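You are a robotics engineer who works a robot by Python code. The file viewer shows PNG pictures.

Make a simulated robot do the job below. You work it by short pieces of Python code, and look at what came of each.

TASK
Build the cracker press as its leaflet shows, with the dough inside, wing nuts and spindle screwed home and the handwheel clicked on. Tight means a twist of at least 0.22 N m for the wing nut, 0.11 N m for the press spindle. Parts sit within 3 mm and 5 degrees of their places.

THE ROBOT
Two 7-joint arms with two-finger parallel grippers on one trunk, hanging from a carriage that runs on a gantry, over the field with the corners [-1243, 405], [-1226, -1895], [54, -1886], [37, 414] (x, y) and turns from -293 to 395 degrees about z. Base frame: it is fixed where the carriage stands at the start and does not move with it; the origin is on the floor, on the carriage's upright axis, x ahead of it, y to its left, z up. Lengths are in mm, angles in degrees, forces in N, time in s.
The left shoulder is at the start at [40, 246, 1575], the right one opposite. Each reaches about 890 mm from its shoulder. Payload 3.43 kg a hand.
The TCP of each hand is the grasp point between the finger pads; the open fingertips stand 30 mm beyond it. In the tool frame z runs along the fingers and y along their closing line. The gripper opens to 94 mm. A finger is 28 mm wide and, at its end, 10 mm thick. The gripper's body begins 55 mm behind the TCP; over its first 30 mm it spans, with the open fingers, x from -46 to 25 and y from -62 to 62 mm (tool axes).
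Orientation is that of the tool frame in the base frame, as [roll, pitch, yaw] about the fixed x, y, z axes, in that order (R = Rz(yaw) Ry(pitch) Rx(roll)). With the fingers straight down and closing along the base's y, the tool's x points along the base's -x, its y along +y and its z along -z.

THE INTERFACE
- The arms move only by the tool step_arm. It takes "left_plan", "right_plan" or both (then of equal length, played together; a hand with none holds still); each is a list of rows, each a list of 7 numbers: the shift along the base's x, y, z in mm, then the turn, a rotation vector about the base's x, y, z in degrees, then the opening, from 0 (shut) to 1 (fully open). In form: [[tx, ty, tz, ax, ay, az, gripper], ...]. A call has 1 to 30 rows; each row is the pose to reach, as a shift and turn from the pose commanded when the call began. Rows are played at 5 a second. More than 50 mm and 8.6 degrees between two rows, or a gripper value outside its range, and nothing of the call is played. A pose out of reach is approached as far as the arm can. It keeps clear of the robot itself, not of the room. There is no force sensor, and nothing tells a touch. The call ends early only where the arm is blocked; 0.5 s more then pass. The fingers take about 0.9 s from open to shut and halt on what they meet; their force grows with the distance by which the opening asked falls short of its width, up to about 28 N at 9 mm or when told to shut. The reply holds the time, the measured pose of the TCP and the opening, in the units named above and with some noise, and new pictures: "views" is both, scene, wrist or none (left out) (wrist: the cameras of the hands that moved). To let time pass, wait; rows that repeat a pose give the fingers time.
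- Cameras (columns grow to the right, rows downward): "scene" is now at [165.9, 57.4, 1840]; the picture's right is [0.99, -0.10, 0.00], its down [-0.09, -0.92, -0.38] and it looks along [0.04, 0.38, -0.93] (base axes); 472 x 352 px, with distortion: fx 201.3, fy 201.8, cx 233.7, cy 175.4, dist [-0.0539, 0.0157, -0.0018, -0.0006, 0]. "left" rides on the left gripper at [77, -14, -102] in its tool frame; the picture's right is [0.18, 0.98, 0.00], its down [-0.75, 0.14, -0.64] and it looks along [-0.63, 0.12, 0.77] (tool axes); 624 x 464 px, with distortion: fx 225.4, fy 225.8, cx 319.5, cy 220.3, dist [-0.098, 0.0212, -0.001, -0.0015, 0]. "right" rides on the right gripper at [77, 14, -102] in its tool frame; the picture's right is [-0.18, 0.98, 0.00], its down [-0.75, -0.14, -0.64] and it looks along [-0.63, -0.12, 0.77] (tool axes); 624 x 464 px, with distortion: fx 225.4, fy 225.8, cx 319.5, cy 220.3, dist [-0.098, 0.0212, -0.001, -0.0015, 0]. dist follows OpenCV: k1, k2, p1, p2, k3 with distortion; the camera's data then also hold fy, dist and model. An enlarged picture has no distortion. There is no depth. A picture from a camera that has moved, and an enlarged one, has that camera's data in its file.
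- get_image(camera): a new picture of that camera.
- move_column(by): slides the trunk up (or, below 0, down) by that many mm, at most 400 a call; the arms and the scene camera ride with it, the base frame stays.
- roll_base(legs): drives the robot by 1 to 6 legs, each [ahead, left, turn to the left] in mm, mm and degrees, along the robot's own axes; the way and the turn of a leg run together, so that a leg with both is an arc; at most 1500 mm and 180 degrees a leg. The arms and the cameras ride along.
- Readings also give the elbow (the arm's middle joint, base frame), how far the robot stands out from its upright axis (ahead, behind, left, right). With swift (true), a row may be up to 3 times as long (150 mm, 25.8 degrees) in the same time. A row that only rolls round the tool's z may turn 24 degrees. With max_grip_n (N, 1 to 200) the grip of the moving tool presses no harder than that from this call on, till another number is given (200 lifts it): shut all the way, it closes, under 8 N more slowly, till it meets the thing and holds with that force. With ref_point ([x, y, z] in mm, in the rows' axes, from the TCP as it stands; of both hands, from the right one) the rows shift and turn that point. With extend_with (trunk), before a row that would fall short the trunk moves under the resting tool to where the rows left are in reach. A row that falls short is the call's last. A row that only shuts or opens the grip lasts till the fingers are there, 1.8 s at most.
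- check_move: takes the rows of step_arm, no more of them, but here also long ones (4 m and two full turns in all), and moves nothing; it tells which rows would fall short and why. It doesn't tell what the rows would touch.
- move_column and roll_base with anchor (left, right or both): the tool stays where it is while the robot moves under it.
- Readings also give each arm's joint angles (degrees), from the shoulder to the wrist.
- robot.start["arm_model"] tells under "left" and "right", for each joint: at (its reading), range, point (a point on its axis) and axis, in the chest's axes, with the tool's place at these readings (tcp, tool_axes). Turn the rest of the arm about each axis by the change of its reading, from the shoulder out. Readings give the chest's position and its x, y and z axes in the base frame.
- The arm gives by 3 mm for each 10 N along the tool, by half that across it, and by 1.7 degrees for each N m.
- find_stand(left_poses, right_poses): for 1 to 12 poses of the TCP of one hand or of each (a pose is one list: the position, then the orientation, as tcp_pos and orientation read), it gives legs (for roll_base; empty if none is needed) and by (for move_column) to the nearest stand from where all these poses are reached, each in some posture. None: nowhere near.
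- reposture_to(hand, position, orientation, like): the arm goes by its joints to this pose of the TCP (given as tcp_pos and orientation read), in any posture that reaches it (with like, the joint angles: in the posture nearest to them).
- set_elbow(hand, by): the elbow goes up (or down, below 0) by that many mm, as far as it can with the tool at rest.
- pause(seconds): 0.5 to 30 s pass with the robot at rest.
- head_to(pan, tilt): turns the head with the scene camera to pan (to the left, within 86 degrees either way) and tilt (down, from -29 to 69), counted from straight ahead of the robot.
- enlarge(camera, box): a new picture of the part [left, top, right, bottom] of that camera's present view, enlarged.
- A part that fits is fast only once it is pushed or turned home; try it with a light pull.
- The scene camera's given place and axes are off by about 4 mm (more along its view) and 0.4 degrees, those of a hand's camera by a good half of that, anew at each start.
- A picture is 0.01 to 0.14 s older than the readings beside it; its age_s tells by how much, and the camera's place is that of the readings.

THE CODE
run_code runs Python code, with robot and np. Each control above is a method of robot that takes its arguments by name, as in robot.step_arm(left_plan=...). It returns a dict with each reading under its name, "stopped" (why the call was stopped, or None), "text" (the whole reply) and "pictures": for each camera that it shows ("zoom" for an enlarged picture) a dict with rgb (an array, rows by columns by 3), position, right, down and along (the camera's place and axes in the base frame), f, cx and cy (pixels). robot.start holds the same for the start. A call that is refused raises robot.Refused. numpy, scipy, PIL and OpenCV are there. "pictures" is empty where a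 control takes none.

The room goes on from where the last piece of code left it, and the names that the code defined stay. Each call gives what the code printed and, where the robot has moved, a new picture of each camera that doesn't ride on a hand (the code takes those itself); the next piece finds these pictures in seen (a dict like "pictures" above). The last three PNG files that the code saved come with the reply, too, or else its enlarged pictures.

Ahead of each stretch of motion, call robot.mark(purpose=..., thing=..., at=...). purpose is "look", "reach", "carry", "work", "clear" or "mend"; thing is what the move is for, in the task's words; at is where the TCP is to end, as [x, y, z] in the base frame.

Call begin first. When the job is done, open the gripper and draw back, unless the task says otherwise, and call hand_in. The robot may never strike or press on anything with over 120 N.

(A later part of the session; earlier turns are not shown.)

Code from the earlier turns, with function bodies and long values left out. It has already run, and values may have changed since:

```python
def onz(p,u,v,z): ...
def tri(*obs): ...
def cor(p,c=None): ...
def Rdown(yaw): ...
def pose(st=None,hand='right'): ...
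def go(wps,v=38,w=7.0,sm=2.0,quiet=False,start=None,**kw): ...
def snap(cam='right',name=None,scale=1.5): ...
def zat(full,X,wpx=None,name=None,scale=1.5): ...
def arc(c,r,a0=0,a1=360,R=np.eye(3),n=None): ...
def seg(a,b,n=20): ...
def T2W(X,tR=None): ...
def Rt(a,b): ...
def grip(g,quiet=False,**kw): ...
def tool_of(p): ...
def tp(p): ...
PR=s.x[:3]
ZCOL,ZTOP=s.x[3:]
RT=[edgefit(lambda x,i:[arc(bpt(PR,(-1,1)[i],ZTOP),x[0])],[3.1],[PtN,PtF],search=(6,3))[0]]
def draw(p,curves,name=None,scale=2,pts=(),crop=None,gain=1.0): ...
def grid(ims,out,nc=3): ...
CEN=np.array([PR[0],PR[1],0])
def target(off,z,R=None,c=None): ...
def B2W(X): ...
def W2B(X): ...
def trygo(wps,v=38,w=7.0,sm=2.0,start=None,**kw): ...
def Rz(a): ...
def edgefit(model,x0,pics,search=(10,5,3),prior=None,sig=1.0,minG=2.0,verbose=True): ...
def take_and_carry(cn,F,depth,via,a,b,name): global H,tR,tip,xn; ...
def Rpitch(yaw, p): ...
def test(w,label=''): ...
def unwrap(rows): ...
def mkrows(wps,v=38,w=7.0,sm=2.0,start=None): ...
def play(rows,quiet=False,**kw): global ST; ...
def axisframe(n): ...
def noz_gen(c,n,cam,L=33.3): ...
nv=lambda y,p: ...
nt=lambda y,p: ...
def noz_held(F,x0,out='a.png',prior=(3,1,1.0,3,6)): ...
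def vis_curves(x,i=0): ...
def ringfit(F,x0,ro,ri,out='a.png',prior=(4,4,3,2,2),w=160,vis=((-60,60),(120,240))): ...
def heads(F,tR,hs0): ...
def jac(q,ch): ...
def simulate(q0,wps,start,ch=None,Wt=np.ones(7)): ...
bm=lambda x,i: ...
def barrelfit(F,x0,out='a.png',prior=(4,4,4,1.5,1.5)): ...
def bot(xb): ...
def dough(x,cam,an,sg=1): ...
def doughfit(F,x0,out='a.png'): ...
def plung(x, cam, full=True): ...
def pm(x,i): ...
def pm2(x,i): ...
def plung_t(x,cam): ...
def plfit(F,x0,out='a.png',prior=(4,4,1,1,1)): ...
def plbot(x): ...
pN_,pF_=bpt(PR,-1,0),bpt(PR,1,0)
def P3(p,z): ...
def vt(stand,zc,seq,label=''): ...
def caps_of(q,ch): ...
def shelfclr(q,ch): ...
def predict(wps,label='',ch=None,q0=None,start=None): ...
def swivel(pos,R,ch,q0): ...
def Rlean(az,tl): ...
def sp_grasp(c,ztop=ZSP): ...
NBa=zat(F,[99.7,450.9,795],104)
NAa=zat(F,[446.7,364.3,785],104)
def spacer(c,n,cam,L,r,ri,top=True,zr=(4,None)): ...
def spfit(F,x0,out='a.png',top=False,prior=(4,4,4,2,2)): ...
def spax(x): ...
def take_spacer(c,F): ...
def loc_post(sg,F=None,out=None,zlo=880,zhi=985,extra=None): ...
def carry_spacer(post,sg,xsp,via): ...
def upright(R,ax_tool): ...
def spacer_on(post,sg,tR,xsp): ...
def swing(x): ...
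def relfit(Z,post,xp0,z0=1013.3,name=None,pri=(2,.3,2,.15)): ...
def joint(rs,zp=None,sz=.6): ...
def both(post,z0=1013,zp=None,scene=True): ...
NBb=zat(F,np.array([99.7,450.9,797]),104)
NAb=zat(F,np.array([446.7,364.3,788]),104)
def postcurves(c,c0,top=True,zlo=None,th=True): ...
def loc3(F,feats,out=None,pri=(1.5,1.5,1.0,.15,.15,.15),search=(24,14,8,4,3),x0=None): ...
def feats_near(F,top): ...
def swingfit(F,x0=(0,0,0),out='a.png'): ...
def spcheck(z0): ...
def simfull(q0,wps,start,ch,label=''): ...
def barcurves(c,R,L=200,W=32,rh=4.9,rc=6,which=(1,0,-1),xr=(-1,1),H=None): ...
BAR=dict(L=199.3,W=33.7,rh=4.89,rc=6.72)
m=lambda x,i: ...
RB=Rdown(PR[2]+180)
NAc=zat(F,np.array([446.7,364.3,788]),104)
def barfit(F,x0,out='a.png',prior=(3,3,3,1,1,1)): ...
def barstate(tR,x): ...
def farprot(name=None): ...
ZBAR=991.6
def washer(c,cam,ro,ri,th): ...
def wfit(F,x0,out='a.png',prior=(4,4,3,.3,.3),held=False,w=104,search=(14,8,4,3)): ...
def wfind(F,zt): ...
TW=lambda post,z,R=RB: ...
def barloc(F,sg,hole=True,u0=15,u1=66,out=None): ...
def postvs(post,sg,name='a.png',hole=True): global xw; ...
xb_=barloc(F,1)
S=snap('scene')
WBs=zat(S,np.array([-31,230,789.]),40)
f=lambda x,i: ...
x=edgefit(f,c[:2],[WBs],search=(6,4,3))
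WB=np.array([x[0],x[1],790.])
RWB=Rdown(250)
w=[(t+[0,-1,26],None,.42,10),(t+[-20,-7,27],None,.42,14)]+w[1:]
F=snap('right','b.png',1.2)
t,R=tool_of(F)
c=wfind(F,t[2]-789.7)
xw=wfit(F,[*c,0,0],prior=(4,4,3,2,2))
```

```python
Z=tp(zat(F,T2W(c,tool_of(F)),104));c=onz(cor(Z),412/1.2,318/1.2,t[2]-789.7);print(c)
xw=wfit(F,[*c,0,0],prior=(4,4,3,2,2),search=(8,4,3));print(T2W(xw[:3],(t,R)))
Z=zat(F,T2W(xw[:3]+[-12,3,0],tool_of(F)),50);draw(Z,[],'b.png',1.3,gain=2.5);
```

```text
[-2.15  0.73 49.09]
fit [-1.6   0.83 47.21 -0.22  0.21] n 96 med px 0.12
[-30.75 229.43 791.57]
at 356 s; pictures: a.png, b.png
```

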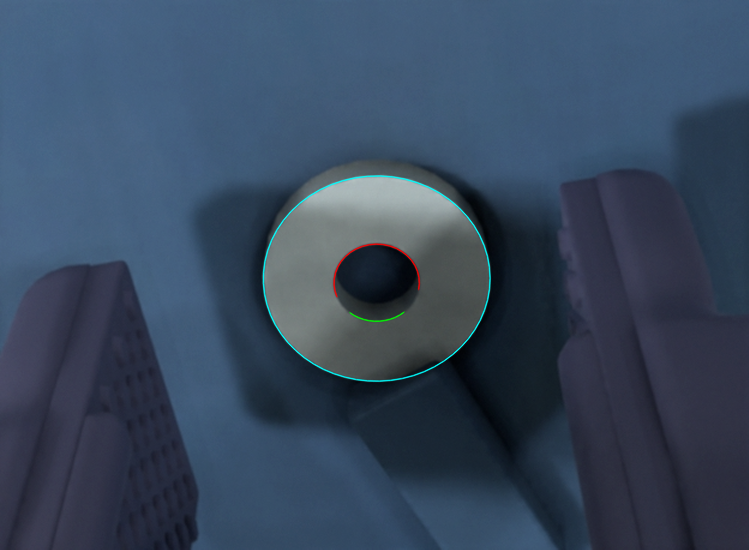

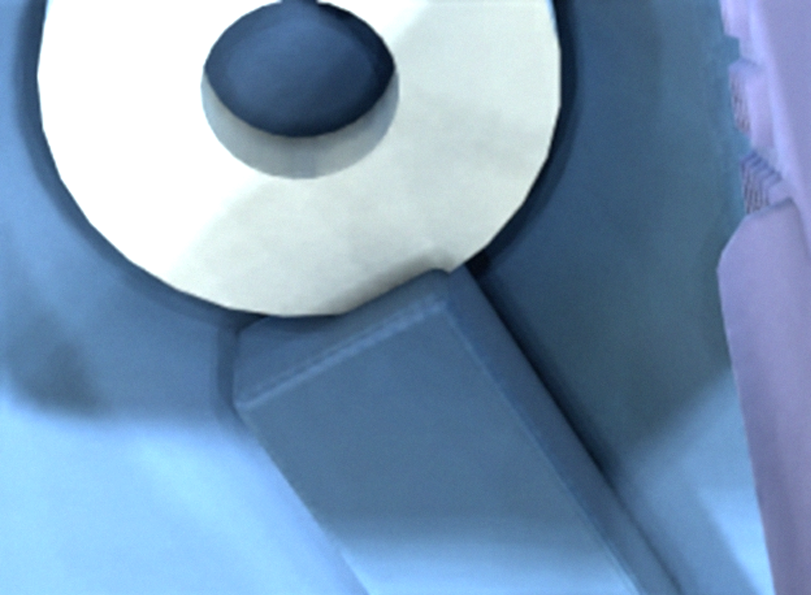

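```python
d=R@(xw[:3]-[0,-.35,29.3]);print(d)
play([[*(d*[.9,.9,.5]),0,0,0,.42],[*(d*[.9,.9,.85]),0,0,0,.42],[*(d*[.9,.9,1]),0,0,0,.42]])
F=snap('right');xw=wfit(F,[0,-.35,29.3,0,0],'b.png',search=(24,14,8,4,3));print(T2W(xw[:3],tool_of(F)))
```

```text
[ -0.5    1.88 -17.92]
t 356.4 tcp [-29.5, 228.7, 818.5] [-179.9, 0.0, -110.2] gap 39.1 q [-10.5, 16.9, -21.6, 85.4, -29.7, -66.4, 117.4] elb [268.2, 128.0, 1167.4] chest [37.9, -115.0, 1496.5] stopped None
  NOTE ["right joints allow a turn about the tool's z of: [130.0, -360.0]"]
fit [ 0.47  0.66 28.86 -0.07  0.14] n 96 med px 0.24
[-30.46 230.33 788.69]
at 356 s; pictures: scene, b.png
```

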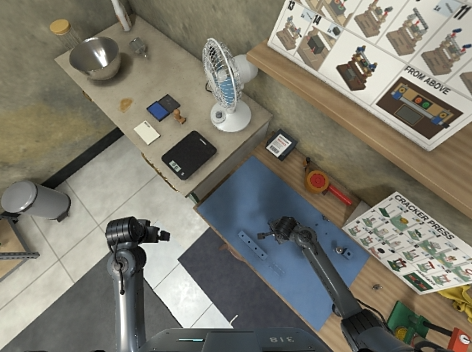

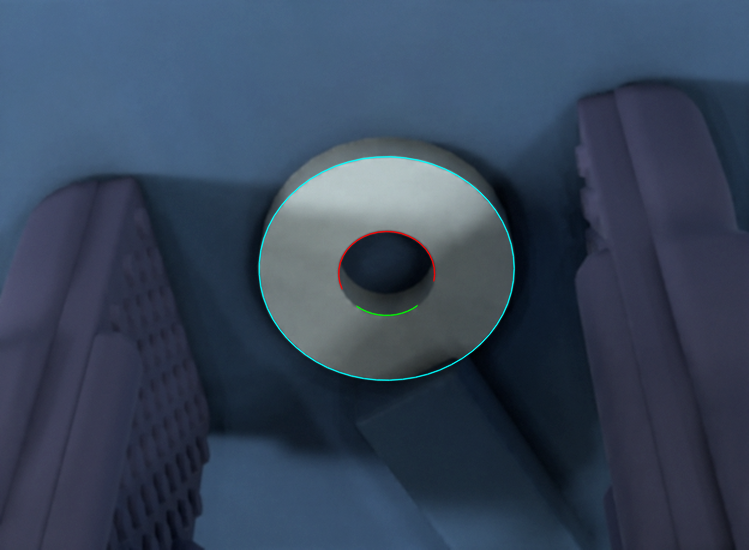

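```python
grip(0,max_grip_n=200)
F=snap('right');xw=wfit(F,xw,'a.png',prior=(2,2,2,3,3),held=True)
t,R=pose();RN=Rdown(254)
w=[(t+[0,-2,12],None,0,7),(t+[15,0,50],None,0,20),((200,300,915),RWB,0),((450,250,1010),RN,0),(TW(pN_,1022,RN)+[-55,3,0],RN,0),(TW(pN_,1021,RN)+[0,2,0],RN,0,16),(TW(pN_,1015.5,RN)+[0,2,0],RN,0,4)]
predict(w);test(w)
```

```text
t 357.2 tcp [-29.3, 228.7, 818.7] [-179.8, 0.1, -110.3] gap 22.9 q [-10.5, 16.9, -21.6, 85.4, -29.7, -66.5, 117.4] elb [268.0, 126.6, 1167.4] chest [38.0, -115.0, 1496.5] stopped None
  NOTE ["right joints allow a turn about the tool's z of: [130.0, -360.0]"]
fit [ 0.53 -0.13 29.    0.19  0.23] n 67 med px 0.23
 end q [-66.  16.  78.  83. -82. -22.  71.] | shelf (127, 'j5') q [-62.  14.  63. 108. -80. -31.  96.] | min [-66.  12. -21.  83. -84. -74.  71.] max [-11.  17.  78. 112. -30. -22. 119.]
 28 every row is in reach
at 357 s; pictures: scene, a.png
```

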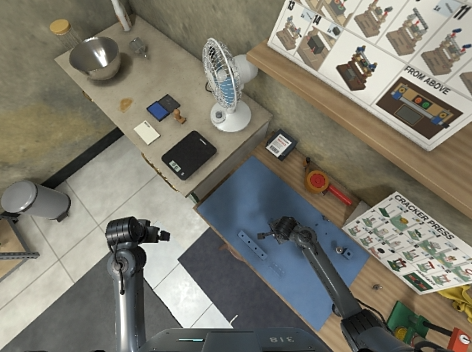

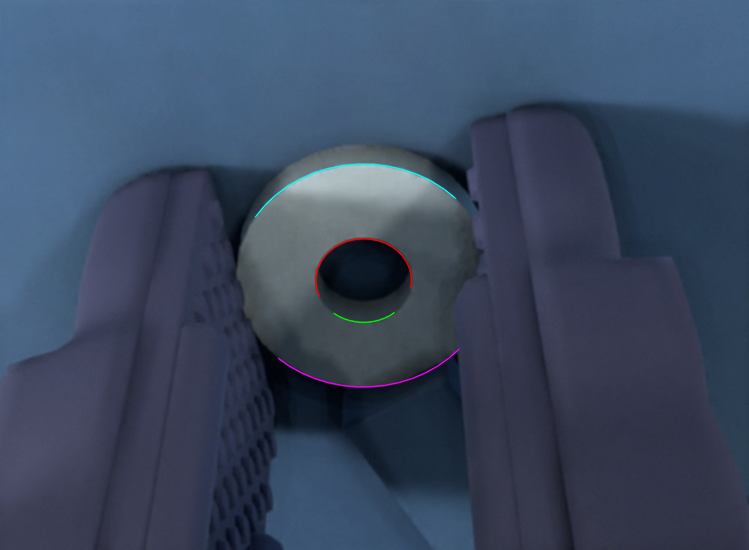

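```python
robot.mark(purpose='carry',thing='washer',at=[float(v) for v in TW(pN_,992.5,RN)])
go([w[0],(t+[5,-1,28],None,0,12)],sm=1.2)
F=snap('right');xw=wfit(F,xw,'a.png',prior=(2,2,2,3,3),held=True)
```

```text
t 358.7 tcp [-26.7, 230.3, 846.9] [-179.9, 0.0, -110.2] gap 22.9 q [-13.6, 15.7, -16.8, 91.8, -34.0, -70.9, 117.8] elb [276.3, 110.9, 1165.3] chest [37.8, -115.1, 1496.5] stopped None
  NOTE ["right joints allow a turn about the tool's z of: [140.0, -360.0]"]
fit [ 0.49 -0.12 29.16 -0.24  0.18] n 67 med px 0.24
at 359 s; pictures: scene, a.png
```

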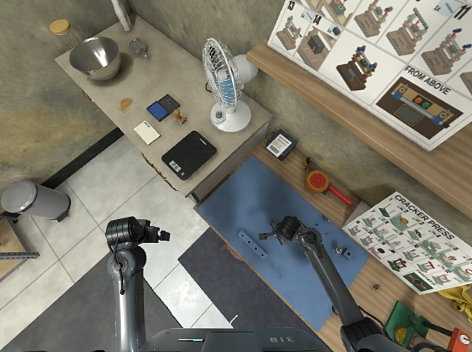

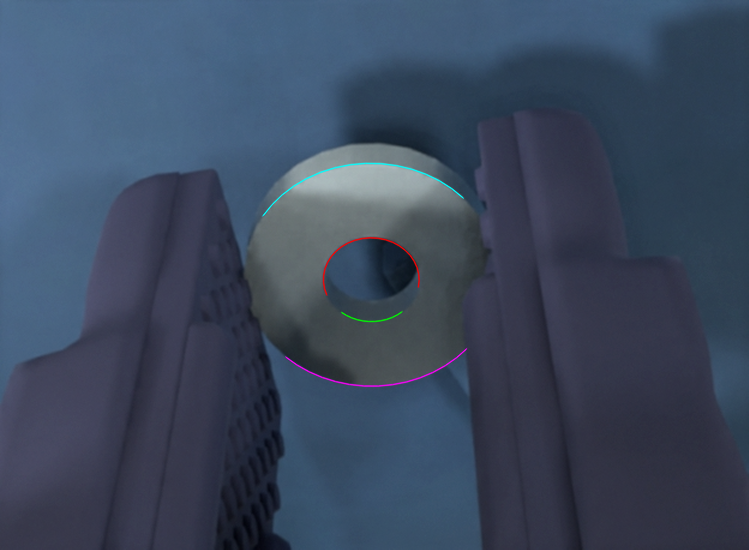

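```python
w=[((200,300,915),RWB,0),((450,250,1010),RN,0),(TW(pN_,1022,RN)+[-55,3,0],RN,0),(TW(pN_,1021,RN)+[0,1.5,0],RN,0,16),(TW(pN_,1015.5,RN)+[0,1.5,0],RN,0,4)]
trygo(w,v=36,sm=1.7)
F=snap('right','b.png',1.2);xw=wfit(F,xw,'a.png',prior=(1,1,1,3,3),held=True);print(W2B(T2W(xw[:3]+[0,0,4],tool_of(F))))
```

```text
t 363.9 tcp [624.2, 203.4, 1051.0] [180.0, -0.3, -105.8] gap 22.9 q [-66.6, 16.0, 77.6, 82.8, -81.9, -21.7, 70.4] elb [474.6, -30.3, 1362.3] chest [37.8, -115.2, 1496.7] stopped None
  NOTE ["right joints allow a turn about the tool's z of: [100.0, -240.0]"]
fit [ 0.55 -0.1  29.11 -0.49  0.16] n 65 med px 0.22
[[ -81.22   -0.95 1016.76]]
at 364 s; pictures: scene, b.png, a.png
```

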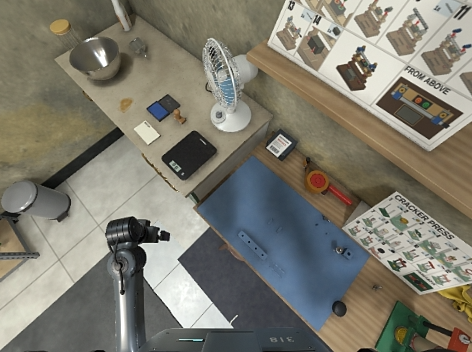

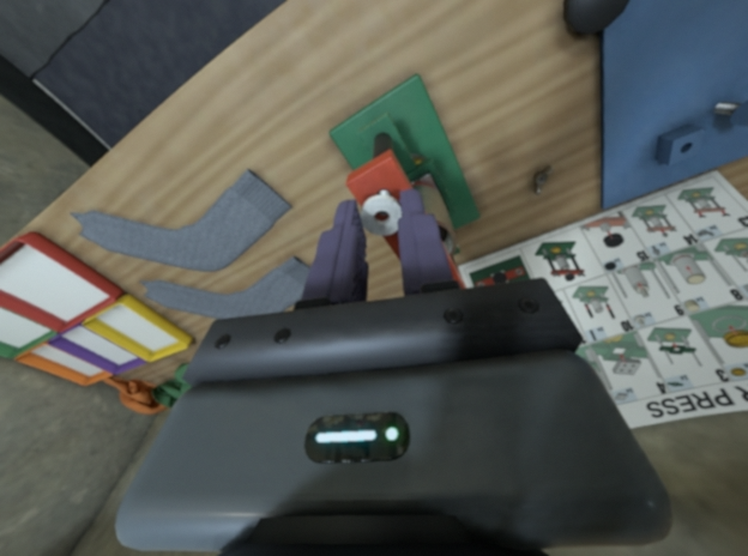

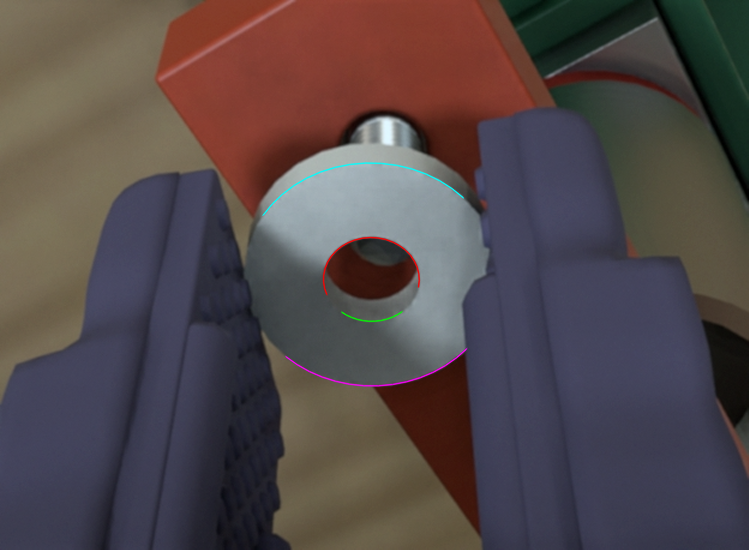

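```python
def barend(F,sg,out=None):
    Z=zat(F,np.ravel(B2W([sg*88,0,ZBAR])),104)
    def f(x,i):
        R=Rz(PR[2]+.2);c=np.array([CEN[0]+x[0],CEN[1]+x[1],ZBAR+x[2]])
        return [seg(np.array([sg*84,s*BAR['W']/2,0]),np.array([sg*98,s*BAR['W']/2,0]),20)@R.T+c for s in (1,-1)]+[seg(np.array([sg*BAR['L']/2,-14,0]),np.array([sg*BAR['L']/2,14,0]),20)@R.T+c]
    x=edgefit(f,[0,1.5,-1.3],[Z],search=(16,8,4,3),prior=[3,3,.3],minG=1)
    if out: draw(Z,f(x,0),out,1.0)
    return x
def postvs2(post,sg,name='a.png'):
    global xw
    F=snap('right');xw=wfit(F,xw,None,prior=(1,1,1,3,3),held=True);xb_=barend(F,sg,'b.png')
    Z=zat(F,np.array(P3(post,1011)),60);zt=ZTOP+xb_[2];cam=cor(Z)['position'];hb=T2W(xw[:3]+[0,0,4],tool_of(F))
    p0=np.array(P3(post,zt))+[xb_[0],xb_[1],0];an=np.degrees(np.arctan2(*(cam-p0)[[1,0]]))
    f=lambda x,i:[arc(np.array([x[0],x[1],zt]),RT[0],an+110,an+250,n=24),arc(np.array([x[0],x[1],zt-1.05]),3.9,an+120,an+240,n=24)]
    x=edgefit(f,p0[:2],[Z],search=(12,8,4),prior=[2,2],minG=.5);draw(Z,f(x,0)+[arc(np.r_[hb[:2],zt],RT[0])],name,1.1,gain=1.5)
    d=np.r_[x,zt]-hb;print('post-hole',d.round(2));return d
d=postvs2(pN_,-1)
```

```text
fit [ 0.61 -0.09 28.98 -0.46  0.3 ] n 67 med px 0.24
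fit [-1.6   1.25 -1.45] n 45 med px 0.21
fit [621.2  204.74] n 42 med px 2.05
post-hole [-2.99  2.63 -7.21]
at 364 s; pictures: b.png, a.png
```

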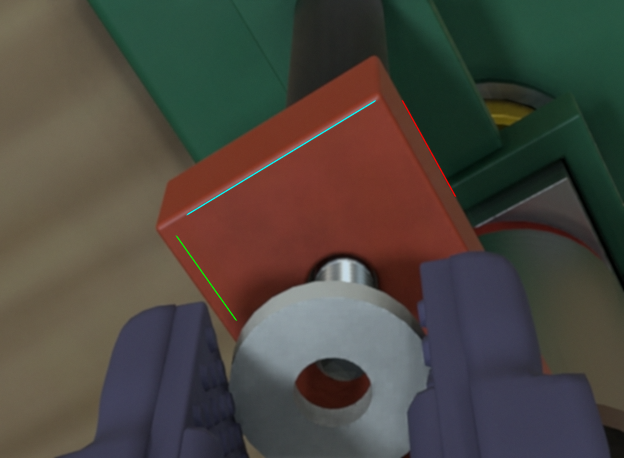

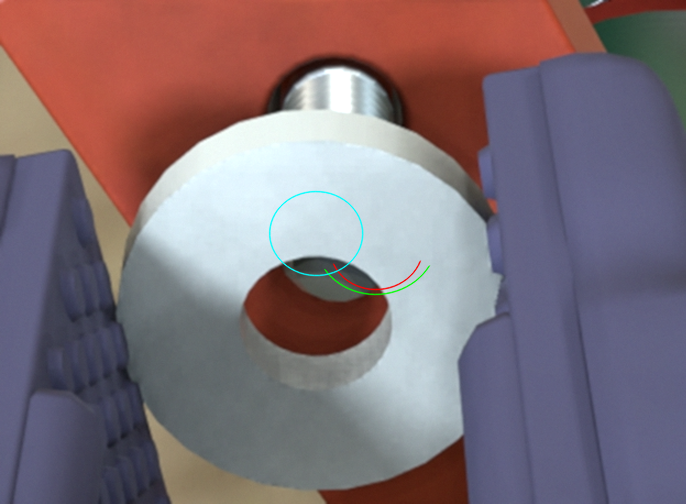

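```python
def barend(F,sg,out=None,x0=(0.3,1.5,-1.3)):
    Z=zat(F,np.ravel(B2W([sg*88,0,ZBAR])),104);cam=W2B(cor(Z)['position']).ravel()
    def f(x,i):
        R=Rz(PR[2]+.2);c=np.array([CEN[0]+x[0],CEN[1]+x[1],ZBAR+x[2]])
        return [seg(np.array([sg*84,s*BAR['W']/2,z]),np.array([sg*98,s*BAR['W']/2,z]),20)@R.T+c for s in (1,-1) for z in ([-16] if s*cam[1]>22 else [0])]+[seg(np.array([sg*BAR['L']/2,-14,z]),np.array([sg*BAR['L']/2,14,z]),20)@R.T+c for z in (0,-16)]
    x=edgefit(f,x0,[Z],search=(10,6,4,3),prior=[3,3,.3],minG=1)
    if out: draw(Z,f(x,0),out,1.0)
    return x
d=postvs2(pN_,-1)
```

```text
fit [ 0.65 -0.08 28.91 -0.48  0.38] n 66 med px 0.26
fit [ 0.37  1.35 -1.69] n 80 med px 0.48
fit [623.68 204.27] n 47 med px 2.36
post-hole [-0.49  2.2  -7.51]
at 364 s; pictures: b.png, a.png
```

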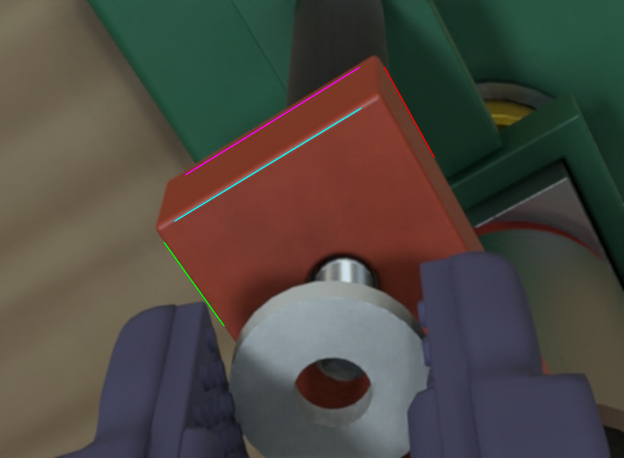

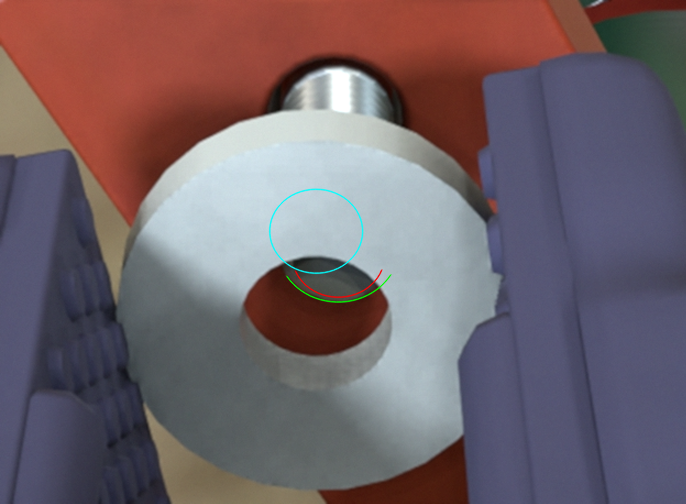

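```python
play([[-.3,1.5,-2,0,0,0,0],[-.35,1.8,-4,0,0,0,0],[-.35,1.8,-5.6,0,0,0,0]])
d=postvs2(pN_,-1)
```

```text
t 364.7 tcp [624.2, 207.2, 1043.2] [-179.9, -0.4, -105.8] gap 22.9 q [-66.0, 16.4, 76.8, 82.1, -81.1, -22.0, 70.0] elb [475.1, -26.6, 1362.2] chest [37.8, -115.1, 1496.7] stopped None
  NOTE ["right joints allow a turn about the tool's z of: [100.0, -240.0]"]
fit [ 0.67 -0.07 28.86 -0.46  0.39] n 65 med px 0.25
fit [ 0.3   1.46 -2.17] n 77 med px 0.8
fit [623.53 204.33] n 48 med px 1.94
post-hole [ 0.2  -0.73 -0.84]
at 365 s; pictures: scene, b.png, a.png
```

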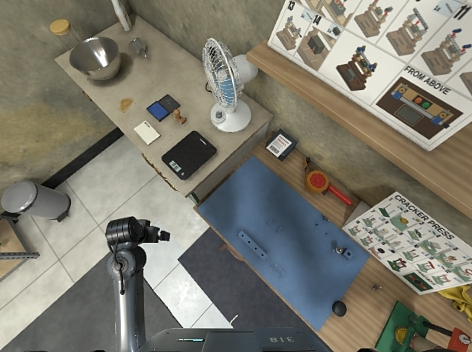

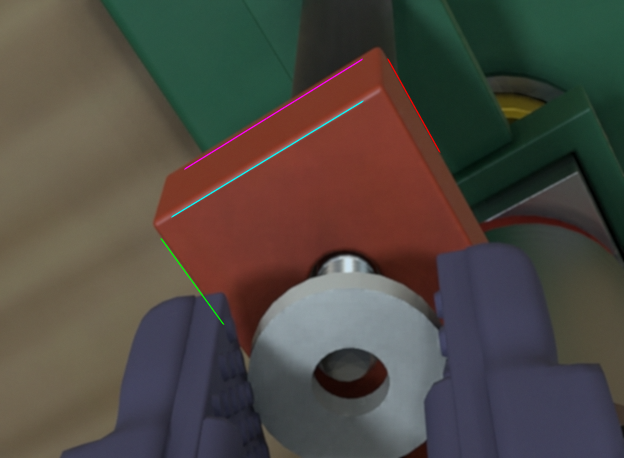

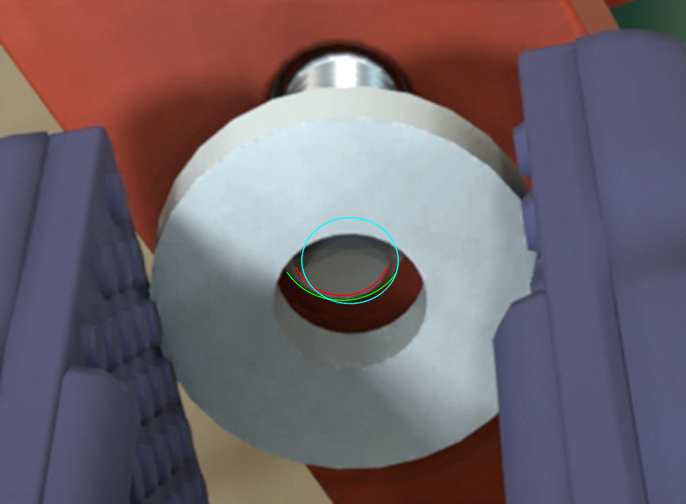

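```python
play([[.1,-.4,-z,0,0,0,0] for z in (1.5,4,7.5,12,16,19.0)])
F=snap('right','b.png',1.2);xw=wfit(F,xw,'a.png',prior=(1,1,1,3,3),held=True);xb_=barend(F,-1);print(T2W(xw[:3]+[0,0,4],tool_of(F))[2]-xb_[2])
NAd=zat(F,np.array([446.7,364.3,788]),60)
grid([draw(p,[],None,.8,gain=1.5) for p in (NAc,NAd,NBa,NBb)],'c.png',2)
```

```text
t 366.6 tcp [624.5, 204.7, 1026.1] [180.0, -0.1, -105.8] gap 22.9 q [-64.6, 16.3, 75.0, 79.9, -78.5, -22.6, 67.7] elb [472.5, -29.4, 1355.1] chest [37.8, -115.0, 1496.7] stopped None
  NOTE ["right joints allow a turn about the tool's z of: [100.0, -240.0]"]
fit [ 0.68 -0.08 28.83 -0.01  0.27] n 65 med px 0.3
fit [ 0.17  3.14 -1.07] n 70 med px 0.18
994.5246194324901
at 367 s; pictures: scene, b.png, a.png, c.png
```

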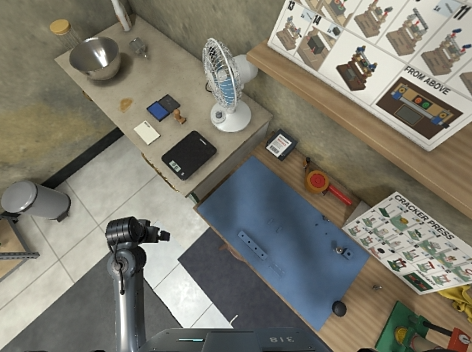

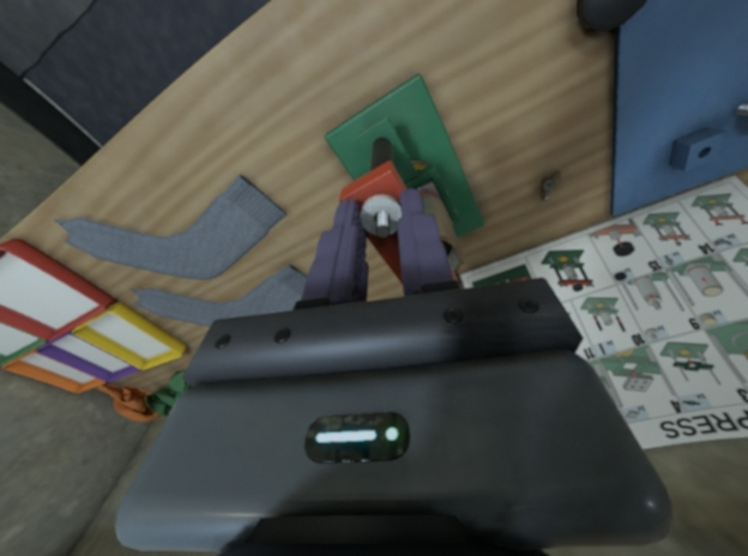

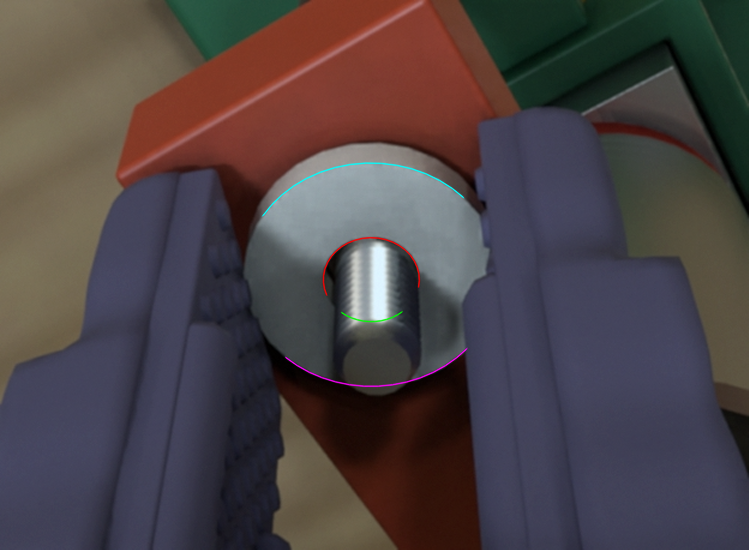

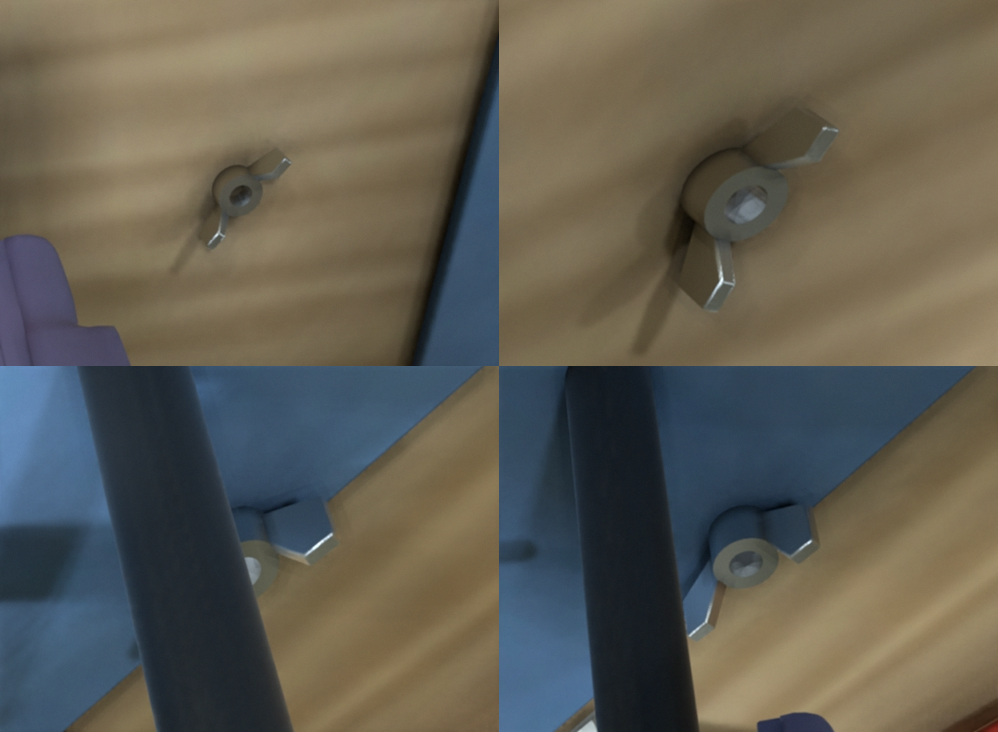

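```python
grid([draw(p,[],None,1.0,gain=1.6) for p in (NAc,NAd,NAb,NAa)],'a.png',2)
```

```text
at 367 s; pictures: a.png
```

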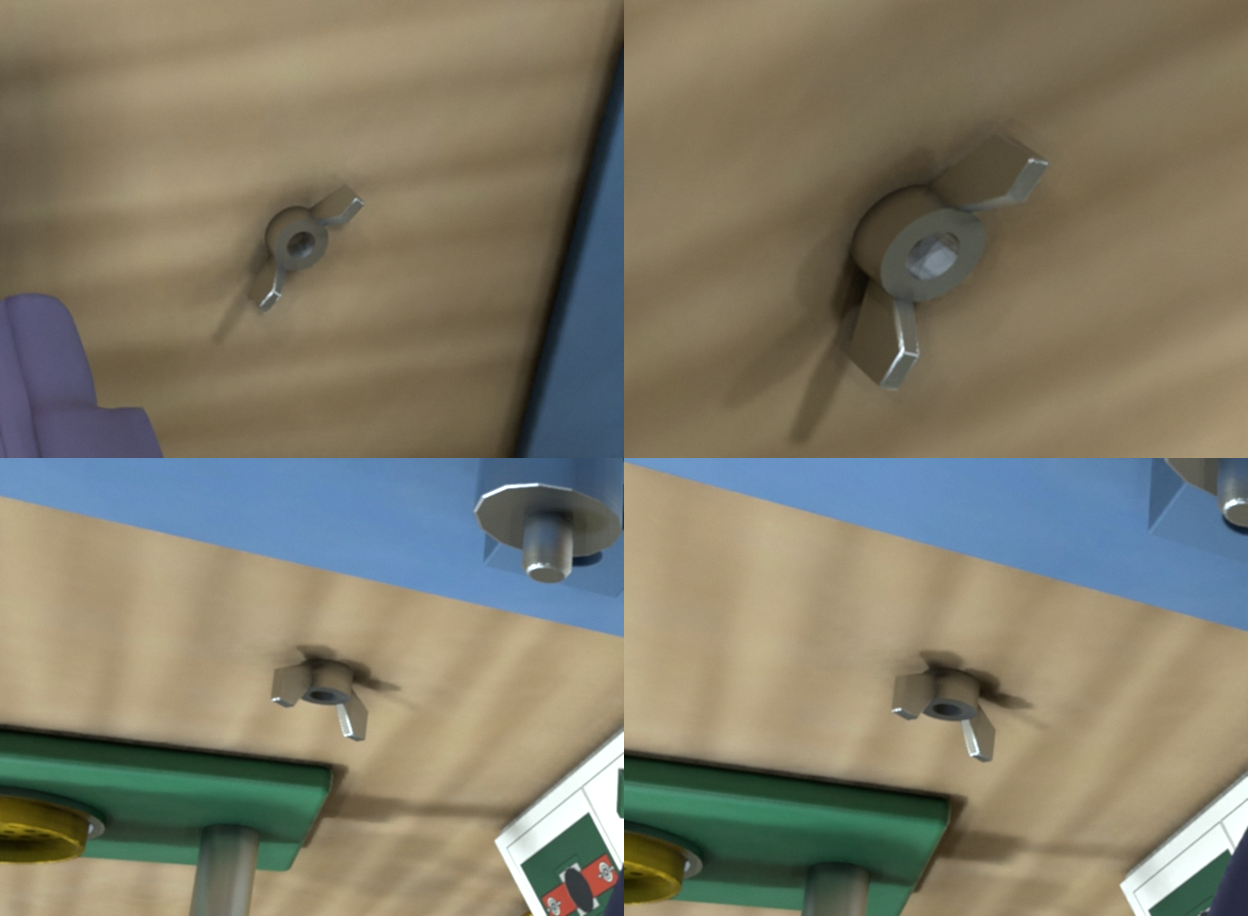

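```python
a,b_,c_,d_=[cor(p) for p in (NAc,NAd,NAb,NAa)]
hub=tri((a,301,245),(b_,933-624,255),(c_,326,695-458),(d_,950-624,709-458))
w1=tri((a,361,202),(b_,1043-624,161),(c_,277,699-458),(d_,897-624,711-458))
w2=tri((a,262,309),(b_,888-624,386),(c_,359,738-458),(d_,987-624,758-458))
i1=tri((a,344,221),(b_,1020-624,200),(c_,290,704-458),(d_,910-624,717-458))
i2=tri((a,277,294),(b_,908-624,354),(c_,347,736-458),(d_,975-624,756-458))
for k in (hub,w1,w2,i1,i2): print(k)
d=w2[0]-w1[0];print(np.linalg.norm(d),np.degrees(np.arctan2(d[1],d[0])),np.linalg.norm(i2[0]-i1[0]))
f=lambda x,i:[arc(x[:3],x[3]),arc(x[:3],x[4]),arc(x[:3]-[0,0,x[5]],x[3],-100,0)]
x=edgefit(lambda x,i:f([*x[:2],hub[0][2],*x[2:]] and np.array([*x[:2],hub[0][2],*x[2:]]),i),[*hub[0][:2],8.5,4,11],[NAd],search=(10,6,3),prior=[2,2,2,2,3],minG=.3)
draw(NAd,f(np.array([*x[:2],hub[0][2],*x[2:]]),0),'a.png',1.5,gain=1.6);
```

```text
(array([447.61, 366.22, 790.02]), [0.8, 1.1, 0.63, 0.32])
(array([434.7 , 349.94, 800.31]), [0.47, 1.17, 0.92, 0.53])
(array([460.58, 381.41, 799.49]), [0.3, 1.69, 1.17, 0.25])
(array([438.61, 354.81, 799.98]), [0.18, 1.8, 1.28, 0.95])
(array([457.02, 376.51, 800.7 ]), [0.65, 1.04, 0.87, 0.41])
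40.75860974455288 50.57288191219559 28.46479871290935
fit [447.73 367.49   8.46   4.35  10.96] n 136 med px 0.22
at 367 s; pictures: a.png
```

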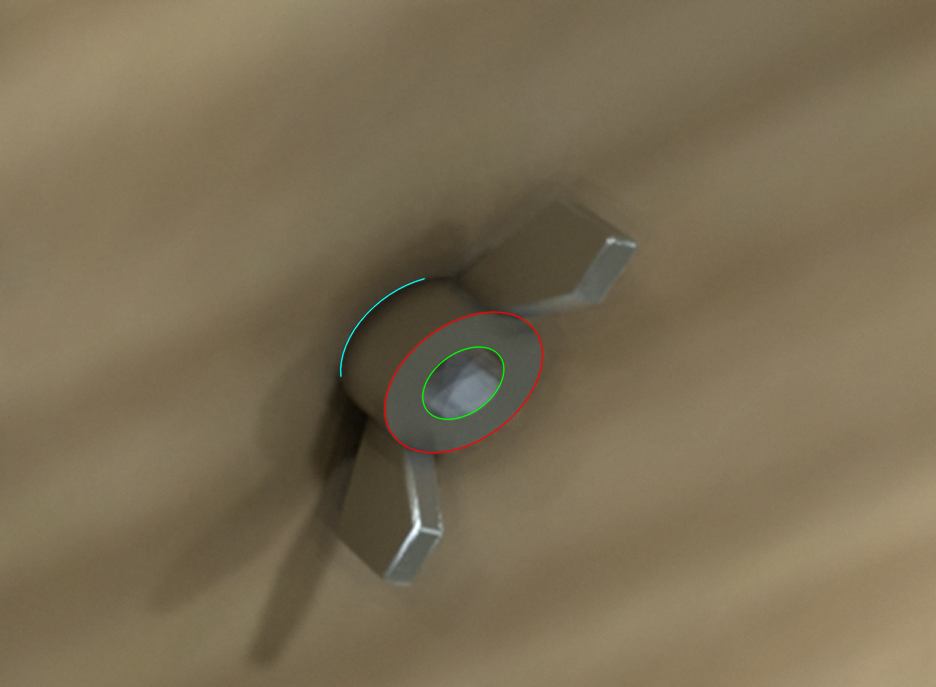

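```python
NA=hub[0].copy();RA_=Rdown(230.6);t,R=pose()
w=[(t+[0,0,26],None,.42,10),(t+[-22,6,27],None,.42,14),((520,270,1020),Rdown(245),.38),((460,352,900),RA_,.36),(NA+[0,0,52],RA_,.36,16)]
predict(w)
robot.mark(purpose='clear',thing='washer',at=[float(v) for v in w[0][0]])
grip(.42,quiet=True)
robot.mark(purpose='reach',thing='wing nut',at=[float(NA[0]),float(NA[1]),813.])
trygo(w,v=38,sm=1.7)
F=snap('right','b.png',1.2);Z=zat(F,NA,104,'a.png',1.5)
```

```text
end q [-32.  25.  47.  63. -56. -40.  90.] | shelf (112, 'j5') q [-57.  17.  70.  94. -84. -32.  95.] | min [-66.  15.  47.  63. -84. -42.  68.] max [-32.  25.  78.  94. -56. -22. 100.]
t 371.2 tcp [446.3, 366.4, 841.8] [180.0, 0.0, -129.4] gap 33.7 q [-33.8, 27.3, 43.4, 63.7, -55.5, -36.6, 94.5] elb [410.7, 108.4, 1242.8] chest [39.7, -114.9, 1495.2] stopped None
  NOTE ["right joints allow a turn about the tool's z of: [280.0, -340.0]"]
at 371 s; pictures: scene, b.png, a.png
```

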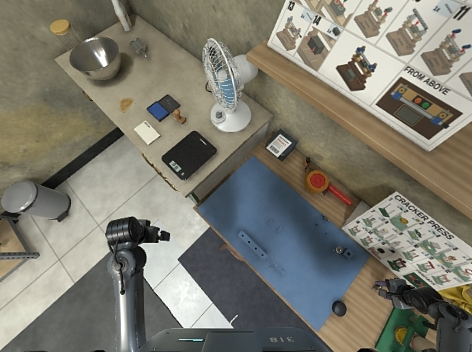

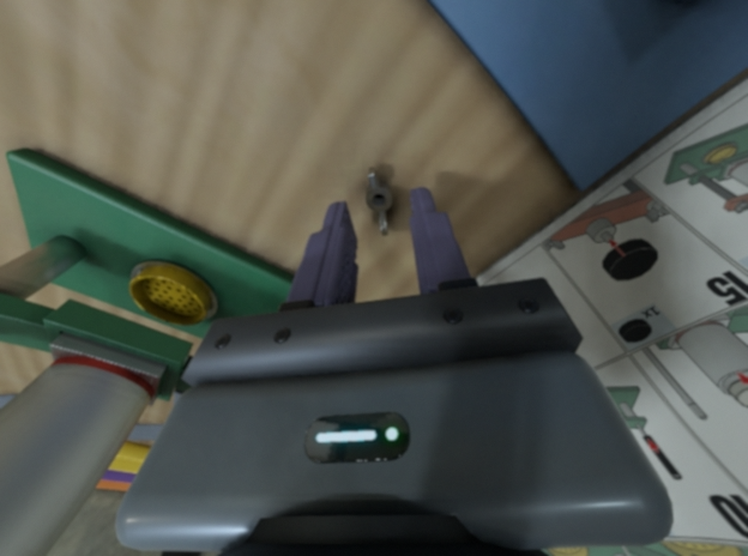

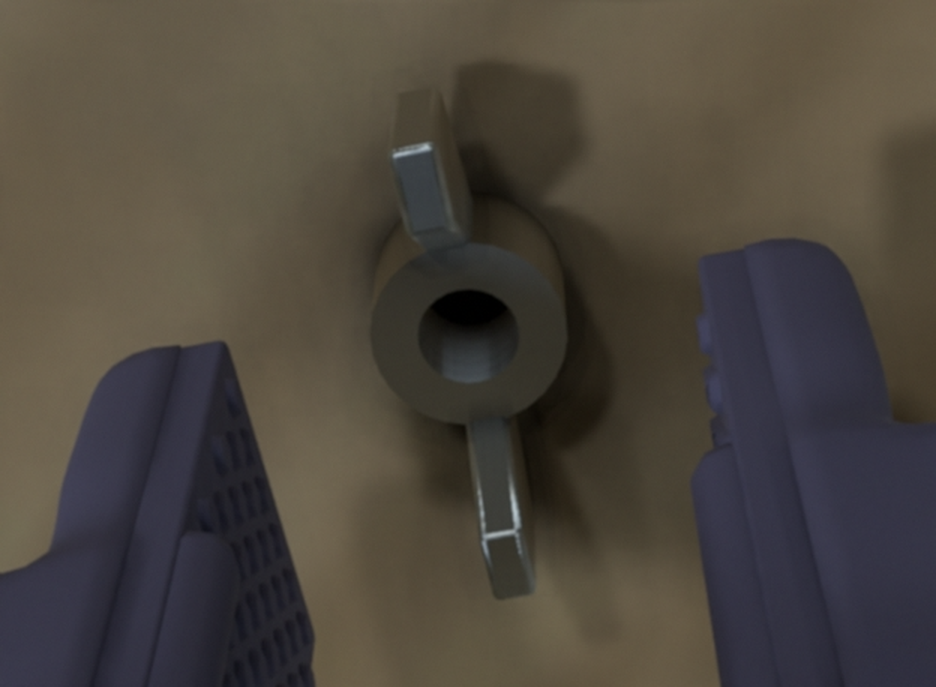

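```python
def nutc(c,R,ro=8.5,ri=4.3,r1=14.2,r2=20.4,hw=10.0,wt=3.2,h=11.,held=False,yaw=0):
    """tool frame (z down): c = centre of the hub's top"""
    O=np.zeros(3);cs=[arc(O,ri,n=30)]
    cs+=[arc(O,ro,25,155,n=20),arc(O,ro,200,335,n=20)] if not held else [arc(O,ro,a,a+35,n=8) for a in (20,125,200,305)]
    for s in (1,-1):
        for y in (wt/2,-wt/2): cs.append(seg(np.array([s*(r1+.5),y,-hw]),np.array([s*(r2-.5),y,-hw]),8))
        cs.append(seg(np.array([s*r2,-wt/2+.3,-hw]),np.array([s*r2,wt/2-.3,-hw]),6))
    cs.append(seg(np.array([-r1,-wt/2+.3,-hw]),np.array([-r1,wt/2-.3,-hw]),6))
    return [k@R.T+c for k in cs]
Zt=tp(Z);t,R=tool_of(F);c=onz(cor(Zt),468/1.5,334/1.5,t[2]-790.);print(c)
f=lambda x,i:nutc(np.array([x[0],x[1],c[2]]),Rz(x[2]),*x[3:])
x=edgefit(f,[c[0],c[1],0,8.5,4.3,14.2,20.4,10,3.2],[Zt],search=(12,6,4,3),prior=[2,2,5,1,1,2,2,2,1],minG=.3);draw(Zt,f(x,0),'a.png',1.6,gain=1.7)
print(T2W([x[0],x[1],c[2]],(t,R)))
```

```text
[ 0.37 -2.06 51.99]
fit [ 0.17 -2.07  0.29  8.4   4.3  13.99 20.26  9.93  3.37] n 120 med px 0.26
[447.   365.33 789.99]
at 371 s; pictures: a.png
```

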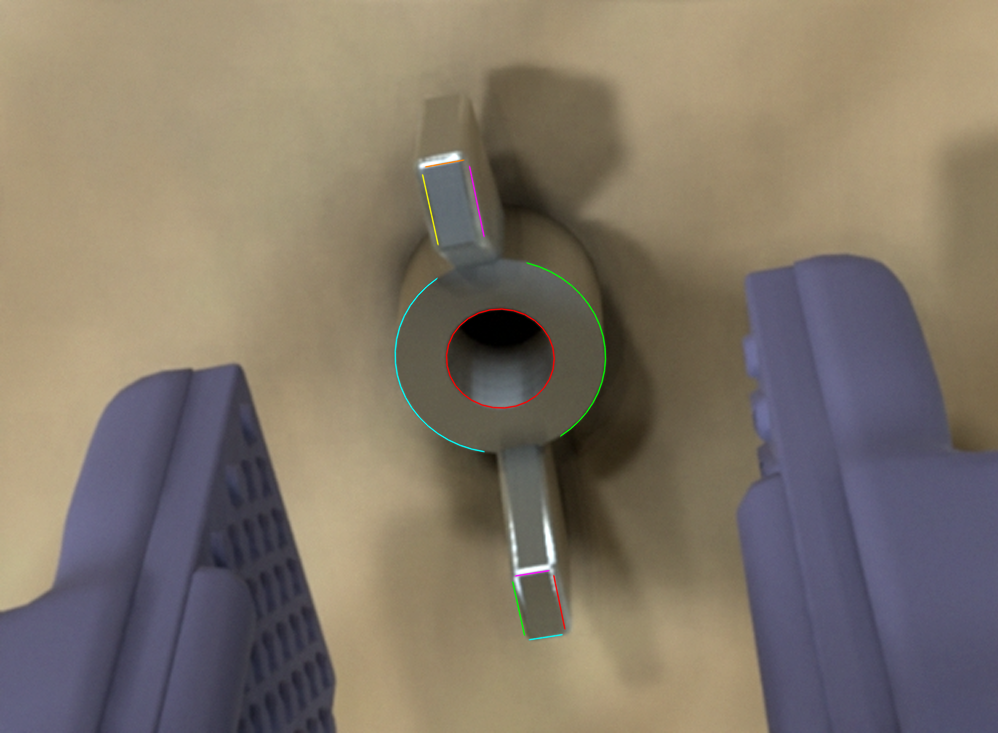

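```python
NUT=dict(ro=8.4,ri=4.3,r1=14.0,r2=20.26,hw=9.93,wt=3.37)
def nutR(x): return Rt(x[4],x[5])@Rz(x[3])
def nutfit(F,x0,out='a.png',prior=(3,3,2,4,.3,.3),held=False,search=(16,8,4,3),w=104):
    P_=tp(zat(F,T2W(x0[:3],tool_of(F)),w));f=lambda x,i:nutc(np.array(x[:3]),nutR(x),**NUT,held=held)
    x=edgefit(f,x0,[P_],search=search,prior=prior,minG=.3)
    if out: draw(P_,f(x,0),out,1.2,gain=1.6)
    return x
d=R@(np.array([x[0],x[1],c[2]])-[0,-.4,23.2]);print(d)
play([[*(d*[.8,.8,k]),0,0,0,.36] for k in (.35,.65,.88,1)])
F=snap('right');xn=nutfit(F,[0,-.4,23.2,.3,0,0],search=(20,12,6,4,3))
```

```text
[  1.11  -1.13 -28.8 ]
t 372.3 tcp [446.4, 366.3, 812.9] [179.9, 0.0, -129.4] gap 33.7 q [-30.4, 28.1, 40.1, 56.1, -50.4, -33.9, 89.5] elb [397.7, 123.5, 1237.1] chest [39.7, -114.8, 1495.1] stopped None
  NOTE ["right joints allow a turn about the tool's z of: [280.0, -340.0]"]
fit [ 0.43 -1.03 23.32 -0.55 -0.45  0.02] n 120 med px 0.26
at 372 s; pictures: scene, a.png
```

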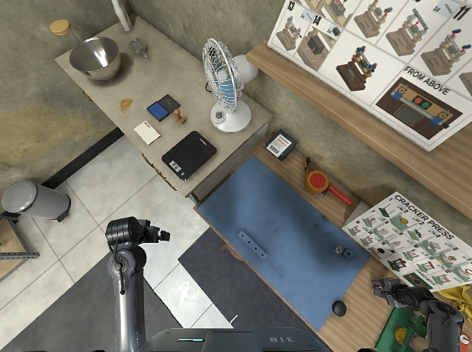

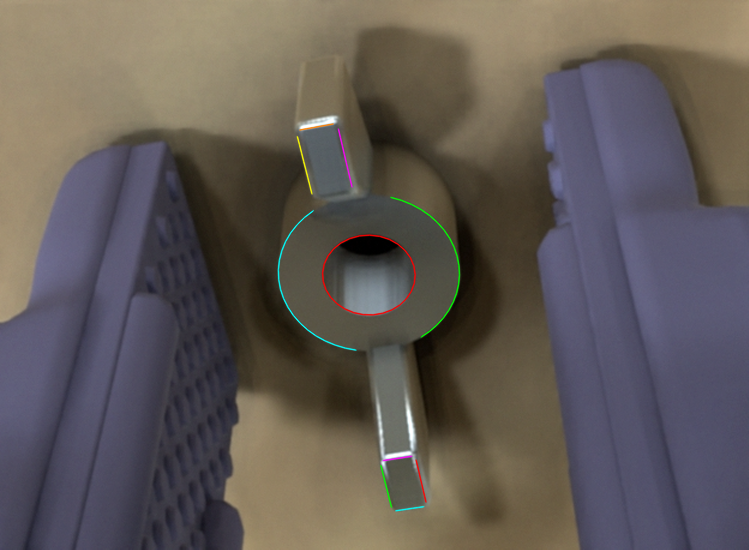

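```python
grip(0,max_grip_n=200)
F=snap('right');xn=nutfit(F,[xn[0],-.2,*xn[2:]],prior=(2,2,1,4,2,2),held=True,search=(8,4,3))
t,R=pose();RN0=Rdown(122);nb=lambda x:x[:3]+nutR(x)@[0,0,11.]
TN=lambda post,z,R:target(nb(xn),z,R,post)
w=[(t+[0,0,35],None,0,14),((470,330,920),Rdown(285),0),((510,265,1010),Rdown(10),0),(TN(pN_,1024,RN0)+[-50,10,0],Rdown(90),0),(TN(pN_,1023,RN0),RN0,0,14),(TN(pN_,1017,RN0),RN0,0,4)]
predict(w);test(w);print(len(mkrows(w,30,12,1.7)))
```

```text
t 373.3 tcp [449.2, 364.4, 814.2] [179.9, 0.0, -129.4] gap 15.8 q [-30.5, 28.1, 40.1, 56.1, -50.4, -33.9, 89.4] elb [399.8, 125.4, 1233.6] chest [39.7, -114.8, 1495.1] stopped None
  NOTE ["right joints allow a turn about the tool's z of: [280.0, -340.0]"]
fit [ 0.46 -0.04 23.63 -0.61 -0.85 -0.12] n 112 med px 0.3
 end q [ -66.   15.   78.   84.  -82.  -22. -157.] | shelf (116, 'j5') q [-66.  22.  59.  98. -72. -25. -20.] | min [ -66.   13.   41.   57.  -84.  -36. -157.] max [-31.  35.  78.  98. -51. -20.  94.]
 42 every row is in reach
28
at 373 s; pictures: scene, a.png
```

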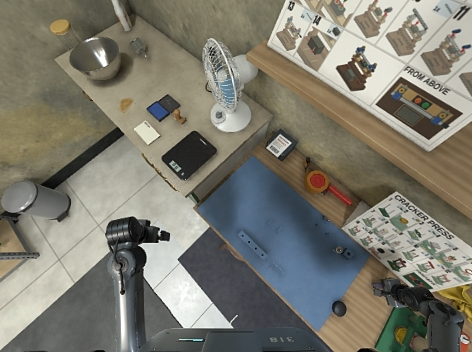

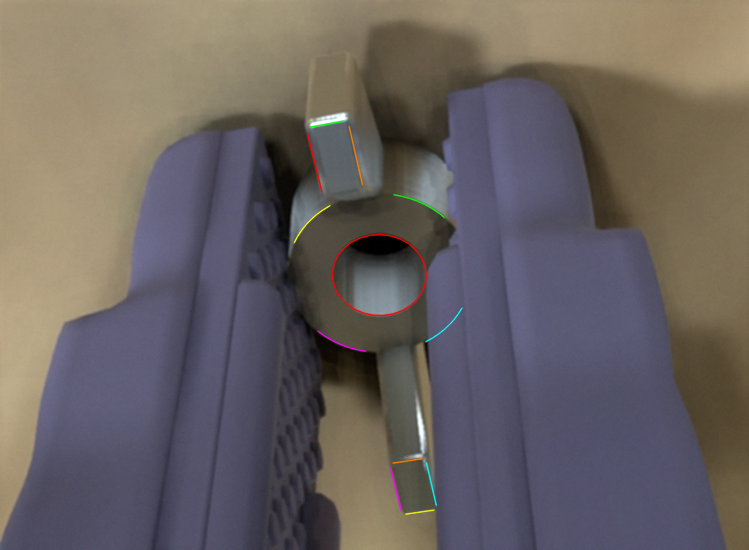

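```python
robot.mark(purpose='carry',thing='wing nut',at=[float(v) for v in TN(pN_,1011,RN0)])
go(w,v=28,w=11,sm=1.7,swift=True)
F=snap('right','b.png',1.2);xn=nutfit(F,xn,prior=(1,1,1,2,2,2),held=True,search=(8,4,3));print(W2B(T2W(nb(xn),tool_of(F))))
```

```text
t 379.8 tcp [622.3, 203.9, 1051.4] [179.9, -0.1, 121.9] gap 15.8 q [-66.3, 15.5, 77.8, 83.6, -81.7, -22.0, -157.2] elb [474.9, -35.6, 1361.5] chest [39.8, -114.7, 1494.9] stopped None
  NOTE ["right joints allow a turn about the tool's z of: [330.0, -10.0]"]
fit [ 0.44 -0.11 23.82 -1.   -0.41 -0.25] n 112 med px 0.5
[[ -80.39    0.56 1016.6 ]]
at 380 s; pictures: scene, b.png, a.png
```

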